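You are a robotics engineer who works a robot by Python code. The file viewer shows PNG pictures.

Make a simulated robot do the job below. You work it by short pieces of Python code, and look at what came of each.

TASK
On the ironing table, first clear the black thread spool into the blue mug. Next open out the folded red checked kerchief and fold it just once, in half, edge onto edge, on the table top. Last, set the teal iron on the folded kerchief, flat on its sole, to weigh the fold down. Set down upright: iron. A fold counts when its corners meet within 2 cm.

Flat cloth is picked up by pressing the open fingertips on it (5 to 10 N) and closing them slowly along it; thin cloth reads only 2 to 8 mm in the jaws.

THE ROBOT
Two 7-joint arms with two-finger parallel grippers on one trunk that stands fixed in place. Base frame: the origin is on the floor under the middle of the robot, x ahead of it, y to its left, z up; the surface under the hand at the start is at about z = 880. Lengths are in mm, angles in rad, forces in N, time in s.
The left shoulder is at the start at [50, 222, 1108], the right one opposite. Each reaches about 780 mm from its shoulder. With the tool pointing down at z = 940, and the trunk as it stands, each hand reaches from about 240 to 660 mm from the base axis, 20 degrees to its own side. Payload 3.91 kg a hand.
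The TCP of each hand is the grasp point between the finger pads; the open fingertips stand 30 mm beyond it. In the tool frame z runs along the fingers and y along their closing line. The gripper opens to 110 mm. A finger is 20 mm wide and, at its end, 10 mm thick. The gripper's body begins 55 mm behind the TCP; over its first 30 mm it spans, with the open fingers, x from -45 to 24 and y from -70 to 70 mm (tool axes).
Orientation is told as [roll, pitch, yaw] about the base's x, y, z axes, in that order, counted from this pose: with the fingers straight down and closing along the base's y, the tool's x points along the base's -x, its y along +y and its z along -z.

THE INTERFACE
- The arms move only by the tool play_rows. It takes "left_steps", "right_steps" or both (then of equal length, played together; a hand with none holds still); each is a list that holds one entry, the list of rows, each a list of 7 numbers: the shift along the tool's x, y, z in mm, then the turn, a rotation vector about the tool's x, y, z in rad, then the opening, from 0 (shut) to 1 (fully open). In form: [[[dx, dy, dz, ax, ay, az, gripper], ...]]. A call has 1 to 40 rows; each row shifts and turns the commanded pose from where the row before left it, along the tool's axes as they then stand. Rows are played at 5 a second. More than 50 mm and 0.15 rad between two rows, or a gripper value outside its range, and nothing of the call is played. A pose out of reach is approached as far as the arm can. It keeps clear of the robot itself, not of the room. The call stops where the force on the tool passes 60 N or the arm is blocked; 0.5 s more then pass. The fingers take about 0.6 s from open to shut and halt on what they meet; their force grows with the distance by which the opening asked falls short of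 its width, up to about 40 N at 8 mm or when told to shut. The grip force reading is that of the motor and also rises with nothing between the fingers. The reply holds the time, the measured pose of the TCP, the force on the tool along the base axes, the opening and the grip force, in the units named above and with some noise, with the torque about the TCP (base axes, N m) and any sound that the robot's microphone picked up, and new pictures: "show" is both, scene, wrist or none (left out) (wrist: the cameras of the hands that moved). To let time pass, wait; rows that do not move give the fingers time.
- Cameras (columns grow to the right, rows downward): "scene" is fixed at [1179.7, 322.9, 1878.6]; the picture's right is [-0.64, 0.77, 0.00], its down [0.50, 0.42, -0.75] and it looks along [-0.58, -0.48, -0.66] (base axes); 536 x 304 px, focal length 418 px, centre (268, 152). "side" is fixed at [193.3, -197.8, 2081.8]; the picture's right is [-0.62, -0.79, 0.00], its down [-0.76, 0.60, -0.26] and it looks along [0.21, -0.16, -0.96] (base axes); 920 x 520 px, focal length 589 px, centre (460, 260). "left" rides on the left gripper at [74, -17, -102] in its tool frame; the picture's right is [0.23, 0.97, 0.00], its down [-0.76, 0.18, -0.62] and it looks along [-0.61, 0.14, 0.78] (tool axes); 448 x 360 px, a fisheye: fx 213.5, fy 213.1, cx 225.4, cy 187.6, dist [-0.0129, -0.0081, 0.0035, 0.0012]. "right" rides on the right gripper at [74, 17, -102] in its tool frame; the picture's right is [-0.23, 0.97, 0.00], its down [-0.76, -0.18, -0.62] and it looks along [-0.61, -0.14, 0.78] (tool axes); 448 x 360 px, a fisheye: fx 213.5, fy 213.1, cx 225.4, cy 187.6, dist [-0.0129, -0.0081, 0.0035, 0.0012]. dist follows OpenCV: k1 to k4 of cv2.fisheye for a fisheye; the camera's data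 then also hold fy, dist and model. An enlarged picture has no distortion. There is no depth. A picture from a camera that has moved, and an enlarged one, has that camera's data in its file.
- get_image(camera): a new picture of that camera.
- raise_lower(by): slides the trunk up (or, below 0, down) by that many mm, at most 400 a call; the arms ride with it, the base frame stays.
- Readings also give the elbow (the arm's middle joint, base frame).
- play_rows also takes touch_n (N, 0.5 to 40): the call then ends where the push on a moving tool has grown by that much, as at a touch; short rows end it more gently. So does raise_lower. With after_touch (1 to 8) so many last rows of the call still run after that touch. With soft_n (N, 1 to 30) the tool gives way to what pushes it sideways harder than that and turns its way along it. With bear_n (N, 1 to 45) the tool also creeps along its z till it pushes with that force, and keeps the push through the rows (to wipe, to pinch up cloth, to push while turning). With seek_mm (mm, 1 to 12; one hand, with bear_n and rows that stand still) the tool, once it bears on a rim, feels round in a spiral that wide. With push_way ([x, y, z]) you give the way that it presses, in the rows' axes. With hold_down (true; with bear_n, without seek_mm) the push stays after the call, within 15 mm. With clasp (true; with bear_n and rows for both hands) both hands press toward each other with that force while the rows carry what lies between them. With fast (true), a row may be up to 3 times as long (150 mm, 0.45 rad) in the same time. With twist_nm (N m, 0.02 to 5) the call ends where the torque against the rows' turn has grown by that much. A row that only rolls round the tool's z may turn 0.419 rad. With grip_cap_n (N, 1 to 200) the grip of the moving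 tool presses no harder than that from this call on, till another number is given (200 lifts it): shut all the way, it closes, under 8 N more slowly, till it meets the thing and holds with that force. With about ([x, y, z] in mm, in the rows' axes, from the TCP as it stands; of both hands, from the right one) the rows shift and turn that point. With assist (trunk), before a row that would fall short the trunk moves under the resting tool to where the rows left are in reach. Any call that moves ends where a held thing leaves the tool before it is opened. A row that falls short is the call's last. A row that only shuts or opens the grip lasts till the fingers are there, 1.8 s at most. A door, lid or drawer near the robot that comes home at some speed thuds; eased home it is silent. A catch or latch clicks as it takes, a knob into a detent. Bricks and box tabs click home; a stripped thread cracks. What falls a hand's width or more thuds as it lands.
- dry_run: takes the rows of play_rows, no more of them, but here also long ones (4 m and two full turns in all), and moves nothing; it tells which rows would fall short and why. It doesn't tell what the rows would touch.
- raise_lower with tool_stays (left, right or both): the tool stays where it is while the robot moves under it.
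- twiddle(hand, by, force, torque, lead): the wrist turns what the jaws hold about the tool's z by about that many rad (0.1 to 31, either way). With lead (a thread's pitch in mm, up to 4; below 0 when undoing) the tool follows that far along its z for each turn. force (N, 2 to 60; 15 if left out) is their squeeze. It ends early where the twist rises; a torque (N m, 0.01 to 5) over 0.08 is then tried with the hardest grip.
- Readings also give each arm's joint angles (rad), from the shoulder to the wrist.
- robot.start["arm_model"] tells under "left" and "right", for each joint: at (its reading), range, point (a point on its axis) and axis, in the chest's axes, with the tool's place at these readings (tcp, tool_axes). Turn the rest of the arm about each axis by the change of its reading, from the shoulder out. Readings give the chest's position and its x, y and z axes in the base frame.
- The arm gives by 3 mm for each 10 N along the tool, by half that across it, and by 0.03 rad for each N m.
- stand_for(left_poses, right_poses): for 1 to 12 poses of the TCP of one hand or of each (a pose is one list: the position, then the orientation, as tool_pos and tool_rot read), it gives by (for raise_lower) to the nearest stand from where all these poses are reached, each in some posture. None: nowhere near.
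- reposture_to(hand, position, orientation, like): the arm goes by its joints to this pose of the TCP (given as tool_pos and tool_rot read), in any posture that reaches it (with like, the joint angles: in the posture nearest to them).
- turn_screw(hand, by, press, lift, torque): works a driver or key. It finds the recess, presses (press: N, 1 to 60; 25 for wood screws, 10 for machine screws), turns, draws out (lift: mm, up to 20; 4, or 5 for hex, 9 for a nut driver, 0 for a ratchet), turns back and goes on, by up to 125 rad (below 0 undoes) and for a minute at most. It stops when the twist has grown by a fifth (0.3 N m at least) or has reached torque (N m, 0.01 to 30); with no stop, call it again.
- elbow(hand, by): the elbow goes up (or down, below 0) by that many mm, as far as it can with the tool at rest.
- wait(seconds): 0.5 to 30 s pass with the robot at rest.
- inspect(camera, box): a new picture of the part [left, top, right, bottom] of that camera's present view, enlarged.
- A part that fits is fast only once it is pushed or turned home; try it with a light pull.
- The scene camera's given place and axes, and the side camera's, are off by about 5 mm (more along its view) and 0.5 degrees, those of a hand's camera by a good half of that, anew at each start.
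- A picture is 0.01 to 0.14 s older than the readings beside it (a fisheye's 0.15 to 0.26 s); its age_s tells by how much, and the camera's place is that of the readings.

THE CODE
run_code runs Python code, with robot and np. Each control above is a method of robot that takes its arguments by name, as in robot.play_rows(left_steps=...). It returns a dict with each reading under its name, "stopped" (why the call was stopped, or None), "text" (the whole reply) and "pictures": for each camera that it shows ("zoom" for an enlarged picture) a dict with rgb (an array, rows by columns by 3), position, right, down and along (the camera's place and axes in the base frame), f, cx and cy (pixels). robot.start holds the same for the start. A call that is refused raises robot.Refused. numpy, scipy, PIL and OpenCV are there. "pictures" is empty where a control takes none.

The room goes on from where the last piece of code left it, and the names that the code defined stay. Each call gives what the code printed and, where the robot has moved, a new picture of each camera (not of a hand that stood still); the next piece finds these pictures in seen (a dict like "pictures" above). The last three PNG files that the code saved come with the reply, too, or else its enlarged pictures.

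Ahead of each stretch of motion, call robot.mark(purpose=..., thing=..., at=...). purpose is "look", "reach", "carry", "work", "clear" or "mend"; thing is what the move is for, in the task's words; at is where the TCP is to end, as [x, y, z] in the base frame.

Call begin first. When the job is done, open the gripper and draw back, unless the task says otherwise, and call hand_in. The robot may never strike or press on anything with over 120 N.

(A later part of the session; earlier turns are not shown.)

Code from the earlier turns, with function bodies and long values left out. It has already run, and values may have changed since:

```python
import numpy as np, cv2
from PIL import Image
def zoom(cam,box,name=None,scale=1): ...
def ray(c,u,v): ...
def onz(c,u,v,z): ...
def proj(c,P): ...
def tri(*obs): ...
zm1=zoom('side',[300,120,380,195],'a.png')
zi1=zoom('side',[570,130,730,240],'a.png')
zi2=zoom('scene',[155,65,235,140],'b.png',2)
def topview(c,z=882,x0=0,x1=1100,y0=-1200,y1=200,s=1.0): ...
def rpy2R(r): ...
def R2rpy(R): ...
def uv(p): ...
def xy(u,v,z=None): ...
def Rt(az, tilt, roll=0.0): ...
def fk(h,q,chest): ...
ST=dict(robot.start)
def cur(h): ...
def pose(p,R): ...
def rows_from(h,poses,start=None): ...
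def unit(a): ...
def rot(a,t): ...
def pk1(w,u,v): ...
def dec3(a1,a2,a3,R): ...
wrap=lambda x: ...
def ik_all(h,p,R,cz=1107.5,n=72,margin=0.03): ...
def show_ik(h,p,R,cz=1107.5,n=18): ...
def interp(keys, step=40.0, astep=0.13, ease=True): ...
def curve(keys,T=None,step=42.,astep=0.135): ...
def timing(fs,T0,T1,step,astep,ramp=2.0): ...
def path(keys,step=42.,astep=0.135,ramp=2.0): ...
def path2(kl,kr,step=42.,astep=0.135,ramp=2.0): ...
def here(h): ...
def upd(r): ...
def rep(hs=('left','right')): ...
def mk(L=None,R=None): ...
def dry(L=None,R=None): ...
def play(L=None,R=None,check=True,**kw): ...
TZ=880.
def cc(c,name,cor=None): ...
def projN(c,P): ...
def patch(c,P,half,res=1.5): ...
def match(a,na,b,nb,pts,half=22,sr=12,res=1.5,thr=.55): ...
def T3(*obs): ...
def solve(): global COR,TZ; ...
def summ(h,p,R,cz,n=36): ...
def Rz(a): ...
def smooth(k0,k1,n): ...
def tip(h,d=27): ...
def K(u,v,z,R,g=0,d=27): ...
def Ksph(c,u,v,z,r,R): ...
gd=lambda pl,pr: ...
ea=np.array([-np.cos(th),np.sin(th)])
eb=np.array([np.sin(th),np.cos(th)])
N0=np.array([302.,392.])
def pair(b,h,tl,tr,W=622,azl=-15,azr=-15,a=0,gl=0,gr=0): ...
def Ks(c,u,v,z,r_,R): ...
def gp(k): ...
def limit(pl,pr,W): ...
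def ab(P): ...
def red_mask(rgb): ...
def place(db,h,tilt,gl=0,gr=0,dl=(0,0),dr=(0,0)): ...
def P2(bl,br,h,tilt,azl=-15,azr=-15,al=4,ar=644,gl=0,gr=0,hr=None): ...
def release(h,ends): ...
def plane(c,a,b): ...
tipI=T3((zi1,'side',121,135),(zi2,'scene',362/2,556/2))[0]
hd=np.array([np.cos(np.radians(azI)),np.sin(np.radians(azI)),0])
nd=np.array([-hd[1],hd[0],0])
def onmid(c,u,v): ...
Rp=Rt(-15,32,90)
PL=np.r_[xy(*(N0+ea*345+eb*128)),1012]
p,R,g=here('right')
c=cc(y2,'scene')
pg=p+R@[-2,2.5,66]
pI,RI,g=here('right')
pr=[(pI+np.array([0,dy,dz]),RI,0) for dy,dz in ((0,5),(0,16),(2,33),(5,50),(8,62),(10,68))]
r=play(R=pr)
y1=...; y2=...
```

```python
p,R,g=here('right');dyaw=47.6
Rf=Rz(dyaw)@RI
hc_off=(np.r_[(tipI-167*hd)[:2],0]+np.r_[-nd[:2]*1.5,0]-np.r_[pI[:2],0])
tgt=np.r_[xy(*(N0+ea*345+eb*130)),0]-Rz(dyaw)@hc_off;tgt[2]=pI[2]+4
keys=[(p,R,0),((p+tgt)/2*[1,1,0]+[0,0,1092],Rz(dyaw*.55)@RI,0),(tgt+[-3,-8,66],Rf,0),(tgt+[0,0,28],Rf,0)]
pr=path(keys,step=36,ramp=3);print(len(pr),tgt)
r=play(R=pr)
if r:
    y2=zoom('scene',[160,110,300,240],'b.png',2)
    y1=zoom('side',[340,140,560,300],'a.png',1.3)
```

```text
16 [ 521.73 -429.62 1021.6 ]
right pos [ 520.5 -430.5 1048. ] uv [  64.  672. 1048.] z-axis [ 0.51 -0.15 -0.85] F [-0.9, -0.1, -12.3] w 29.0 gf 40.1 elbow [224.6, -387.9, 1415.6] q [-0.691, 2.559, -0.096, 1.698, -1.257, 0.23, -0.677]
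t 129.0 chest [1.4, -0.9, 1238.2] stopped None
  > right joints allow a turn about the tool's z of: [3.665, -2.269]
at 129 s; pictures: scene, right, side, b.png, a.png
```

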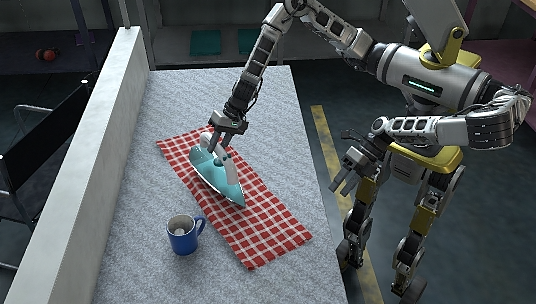

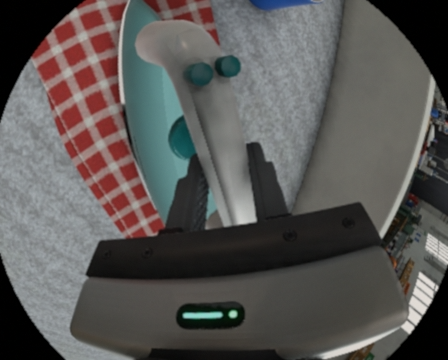

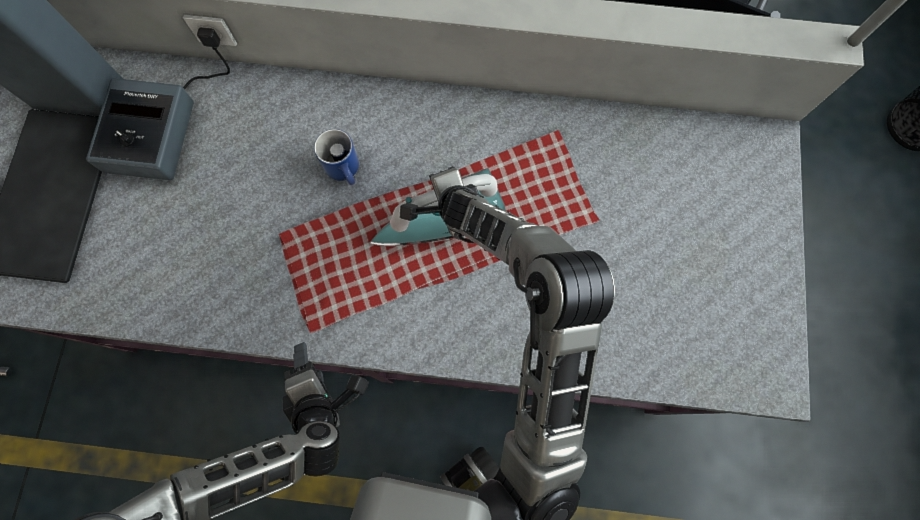

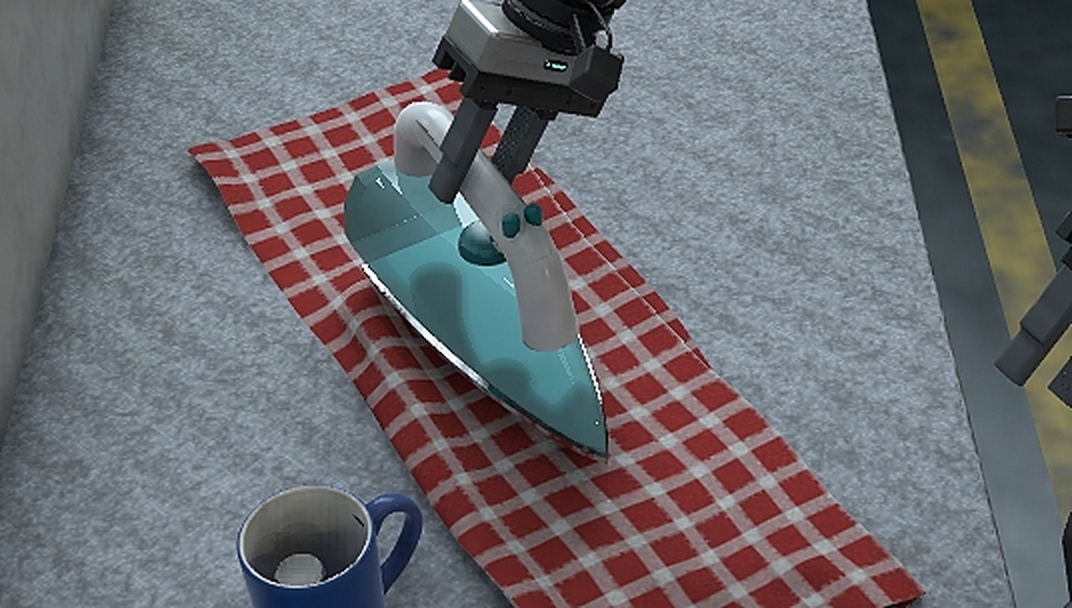

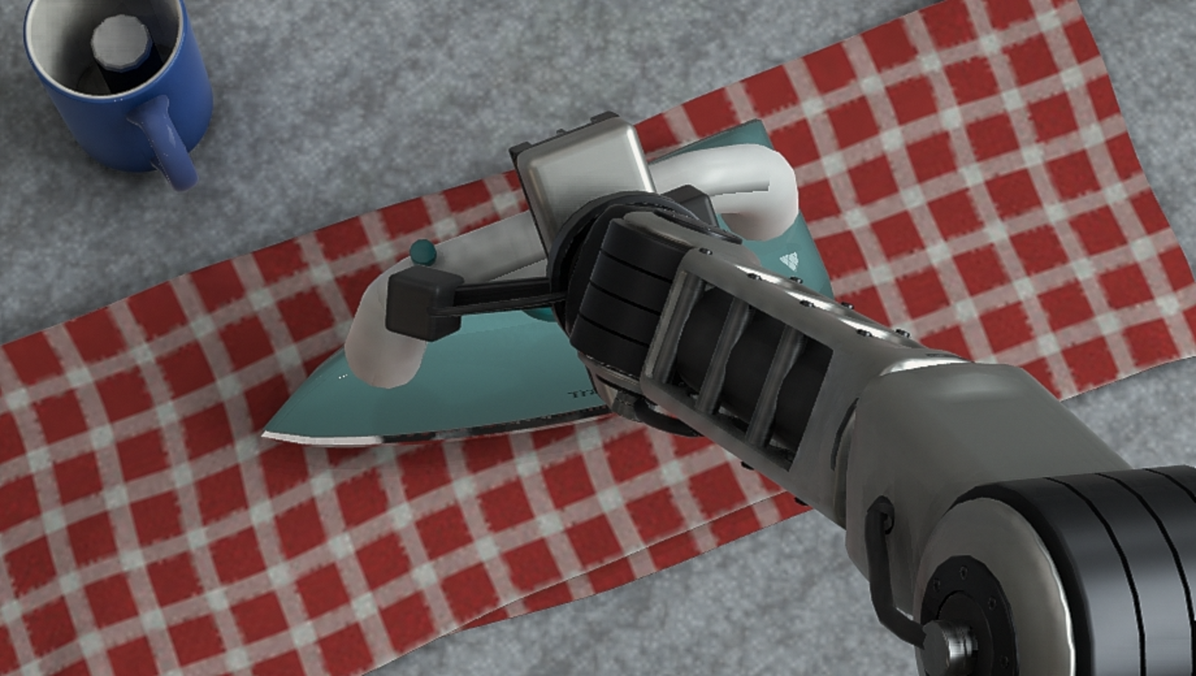

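```python
p,R,g=here('right')
pr=[(np.r_[p[:2],z],R,0) for z in (1043,1038,1034,1030,1027,1025,1023,1021,1019,1017,1015)]
r=play(R=pr,touch_n=9)
print(ST['right_ft_torque'])
y2=zoom('scene',[175,125,265,220],'b.png',2)
```

```text
right pos [ 521.  -432.7 1020.7] uv [  62.  674. 1021.] z-axis [ 0.51 -0.14 -0.85] F [1.0, 1.3, -9.3] w 29.0 gf 40.0 elbow [213.4, -430.0, 1377.0] q [-0.768, 2.365, 0.077, 1.688, -1.644, 0.365, -0.457]
t 132.0 chest [1.2, -0.7, 1238.5] stopped stopped in row 11 (right hand): the force on the tool changed by as much as was asked; the commanded pose now lies on the row's line, as far along as the tool got
  > right joints allow a turn about the tool's z of: [3.491, -2.443]
  > stopped in row 11 (right hand): the force on the tool changed by as much as was asked; the commanded pose now lies on the row's line, as far along as the tool got
[0.06, 0.04, 0.0]
at 132 s; pictures: scene, right, side, b.png
```

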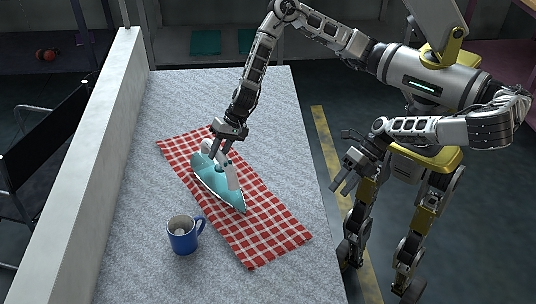

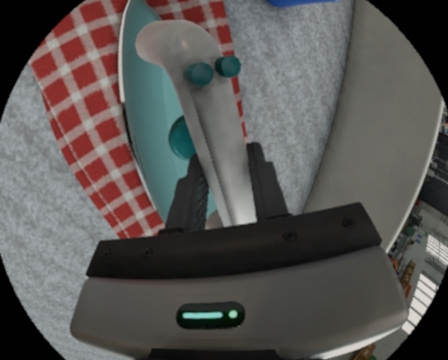

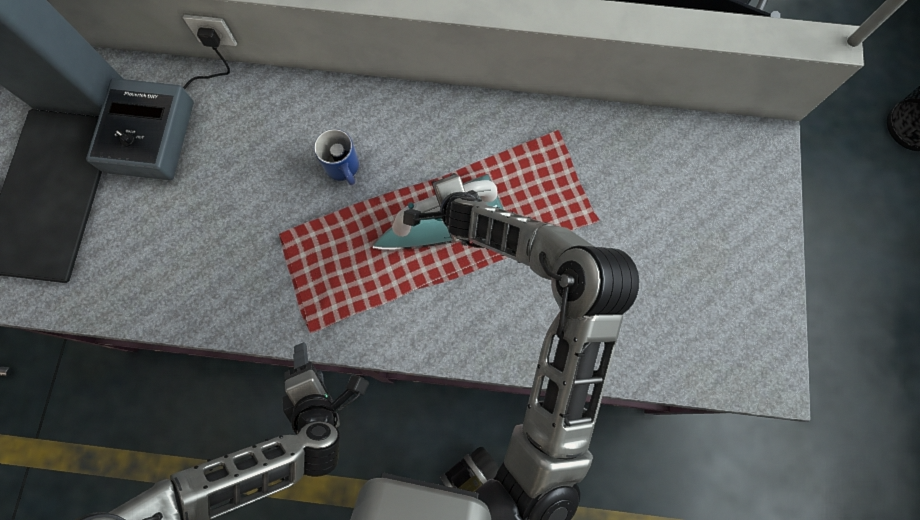

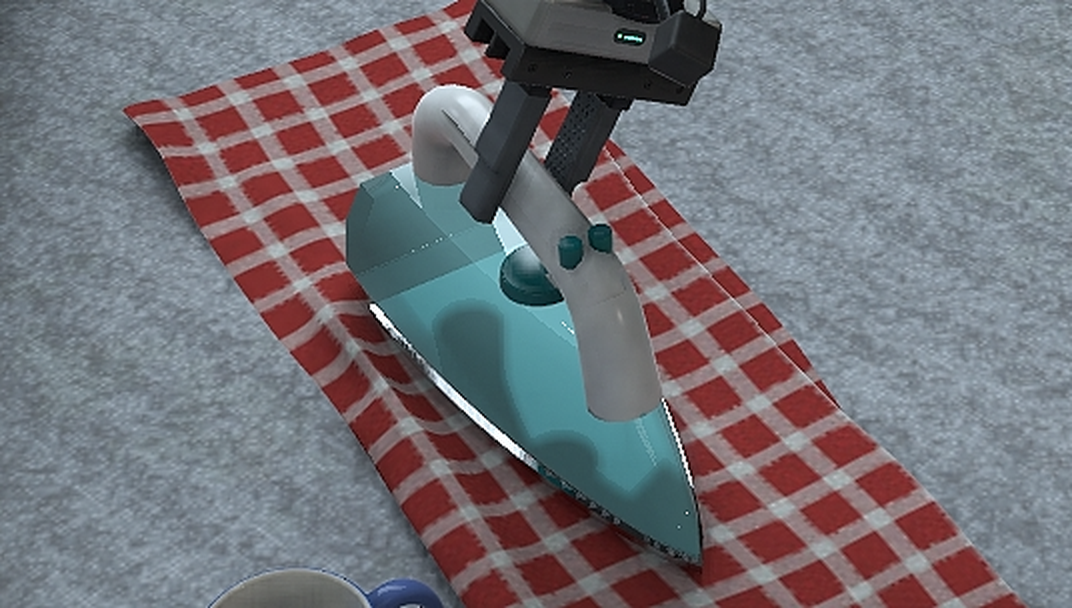

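```python
p,R,g=here('right');p1=p+[0,0,-2]
out=path([(p1,R,.5),(p1-70*R[:,2],R,.6),(p1-150*R[:,2]+[-45,-10,15],R,.8)],step=34)
pr=[(p1,R,0),(p1,R,.3),(p1,R,.4),(p1,R,.5)]+out
robot.mark(purpose='clear',thing='teal iron',at=[float(x) for x in pr[-1][0]])
r=play(R=pr)
if r:
    y2=zoom('scene',[150,110,320,275],'b.png',2.3)
    y1=zoom('side',[265,115,625,340],'a.png',1.5)
```

```text
right pos [ 399.5 -420.4 1159.7] uv [ -15.  580. 1160.] z-axis [ 0.51 -0.15 -0.85] F [0.2, 0.2, -0.3] w 88.0 gf 0.1 elbow [43.4, -451.1, 1432.9] q [0.131, 2.285, -0.276, 2.136, -1.424, 0.714, -0.733]
t 136.0 chest [-0.4, -0.3, 1238.4] stopped None
  > right joints allow a turn about the tool's z of: [3.84, -2.269]
at 136 s; pictures: scene, right, side, b.png, a.png
```

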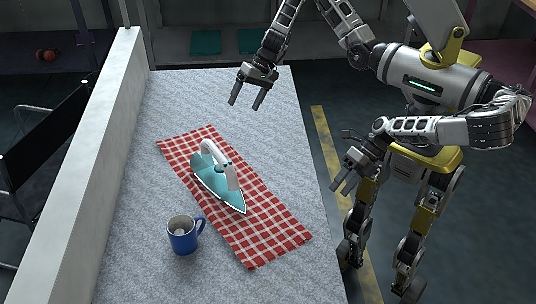

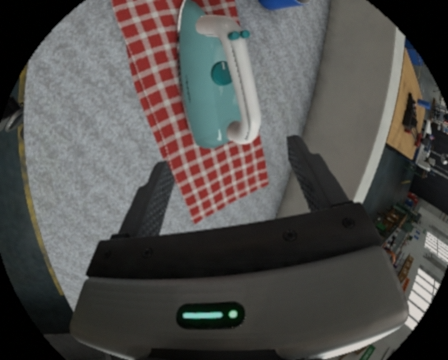

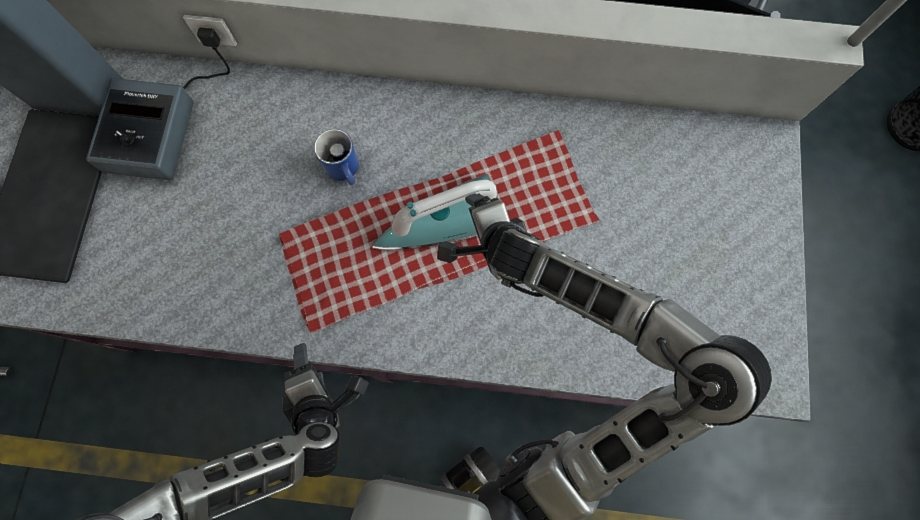

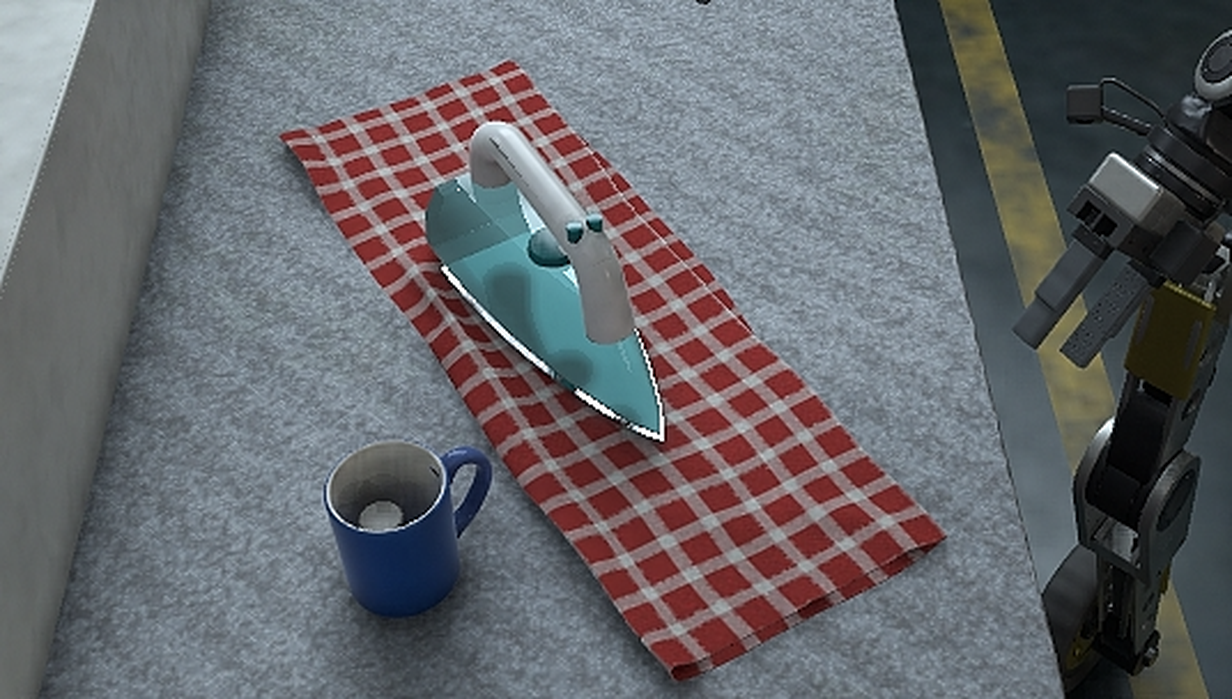

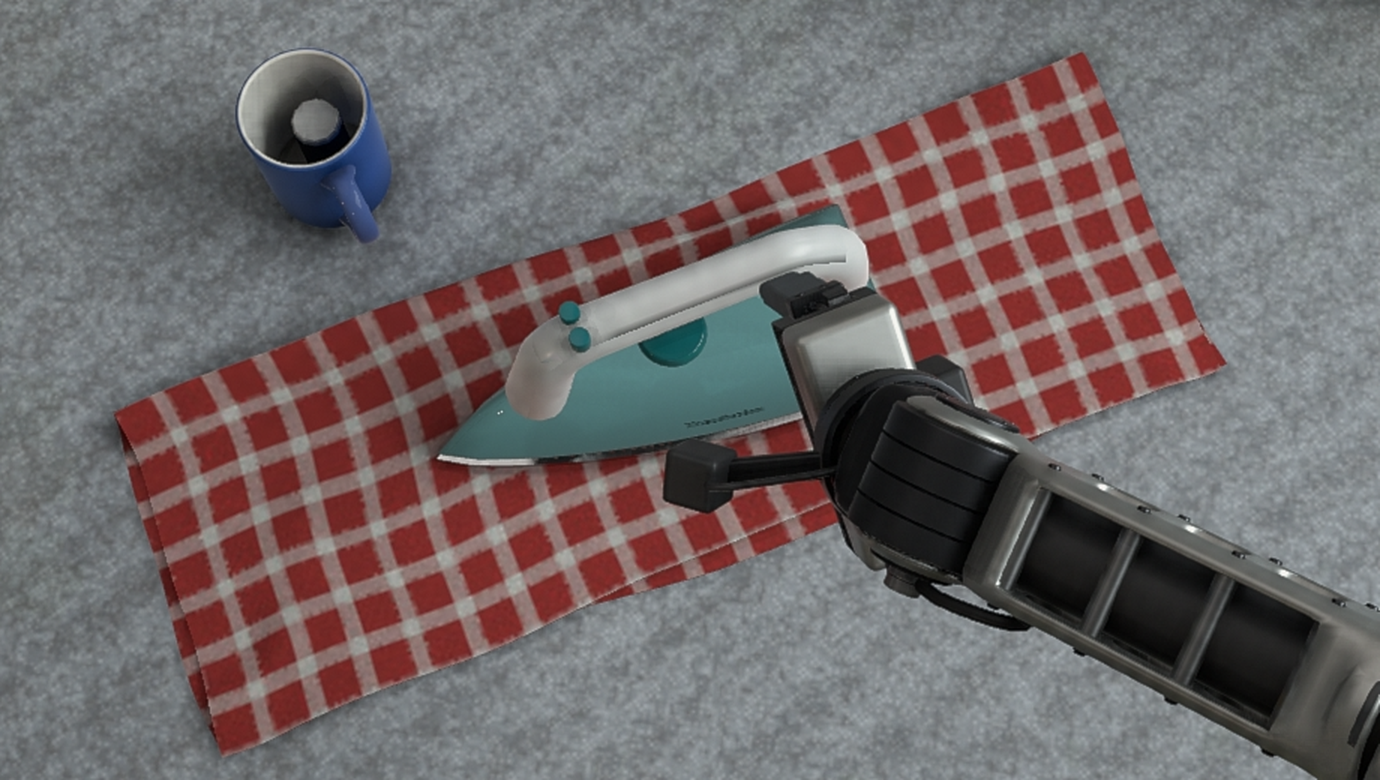

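```python
print('iron tip',T3((y1,'side',437/1.5,459/1.5),(y2,'scene',663/2.3,440/2.3)))
print('buttons',T3((y1,'side',581/1.5,336/1.5),(y2,'scene',594/2.3,220/2.3)),T3((y1,'side',569/1.5,310/1.5),(y2,'scene',574/2.3,228/2.3)))
zm=zoom('side',[300,120,380,195]);print('mug picture change',np.abs(cv2.GaussianBlur(zm['rgb'][60:100,380:460].astype('f4'),(0,0),2)-cv2.GaussianBlur(zm1['rgb'][60:100,380:460].astype('f4'),(0,0),2)).mean())
Image.fromarray(zm['rgb']).save('c.png')
y5=zoom('side',[290,305,340,340],'a.png',1)
y6=zoom('side',[572,200,622,235],'b.png',1)
print('left top',ab(onz(cc(y5,'side'),386,423,TZ+3)),'right pair',np.linalg.norm(onz(cc(y6,'side'),478,321,TZ+4)-onz(cc(y6,'side'),503,298,TZ+2)))
```

```text
iron tip (array([ 577.6, -273.3,  888.3]), [0.1, 0.1])
buttons (array([ 541.2, -367.6, 1024.1]), [0.3, 0.3]) (array([ 557.1, -371.5, 1025.1]), [0.1, 0.1])
mug picture change 8.465802
left top [-1.9 19.5  3. ] right pair 6.369026759293166
at 136 s; pictures: c.png, a.png, b.png
```

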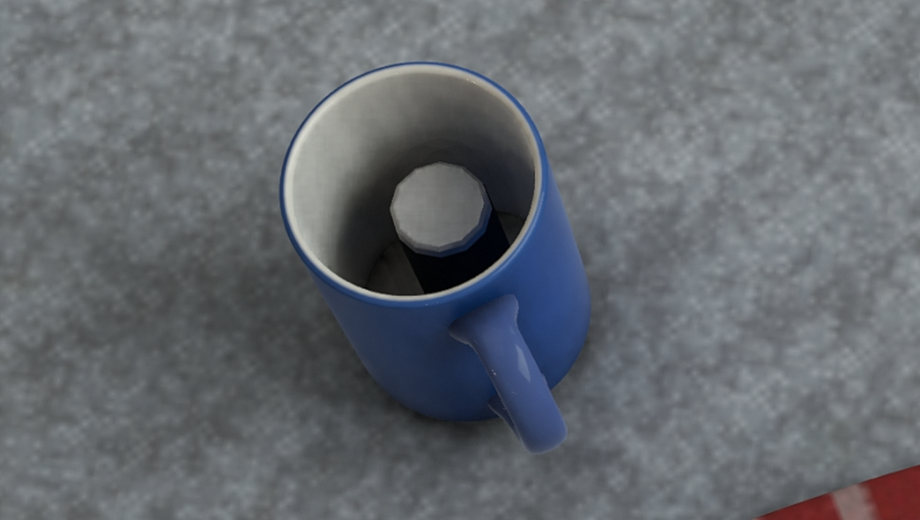

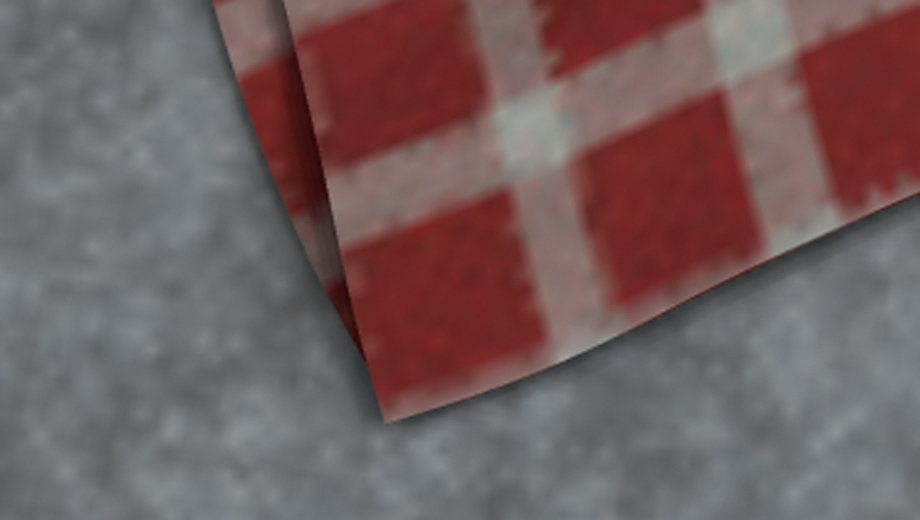

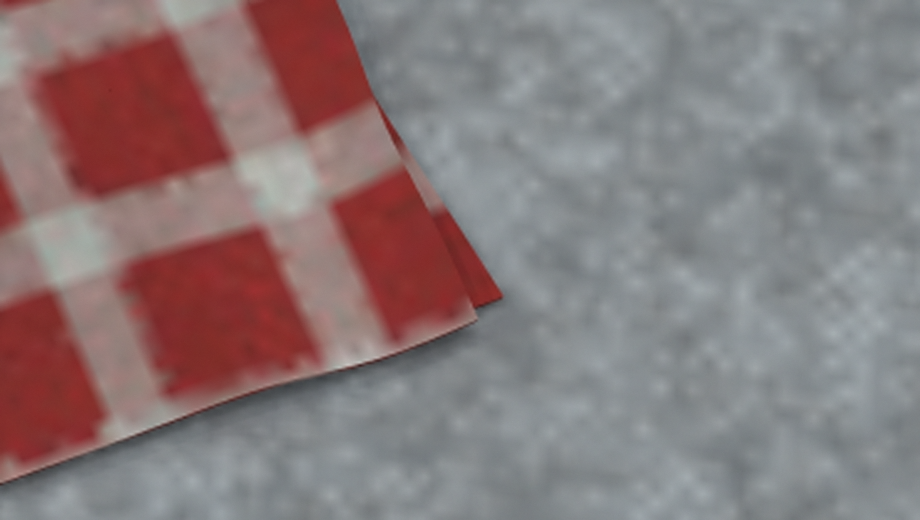

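Request:
hand_in()

```text
Handed in.
```

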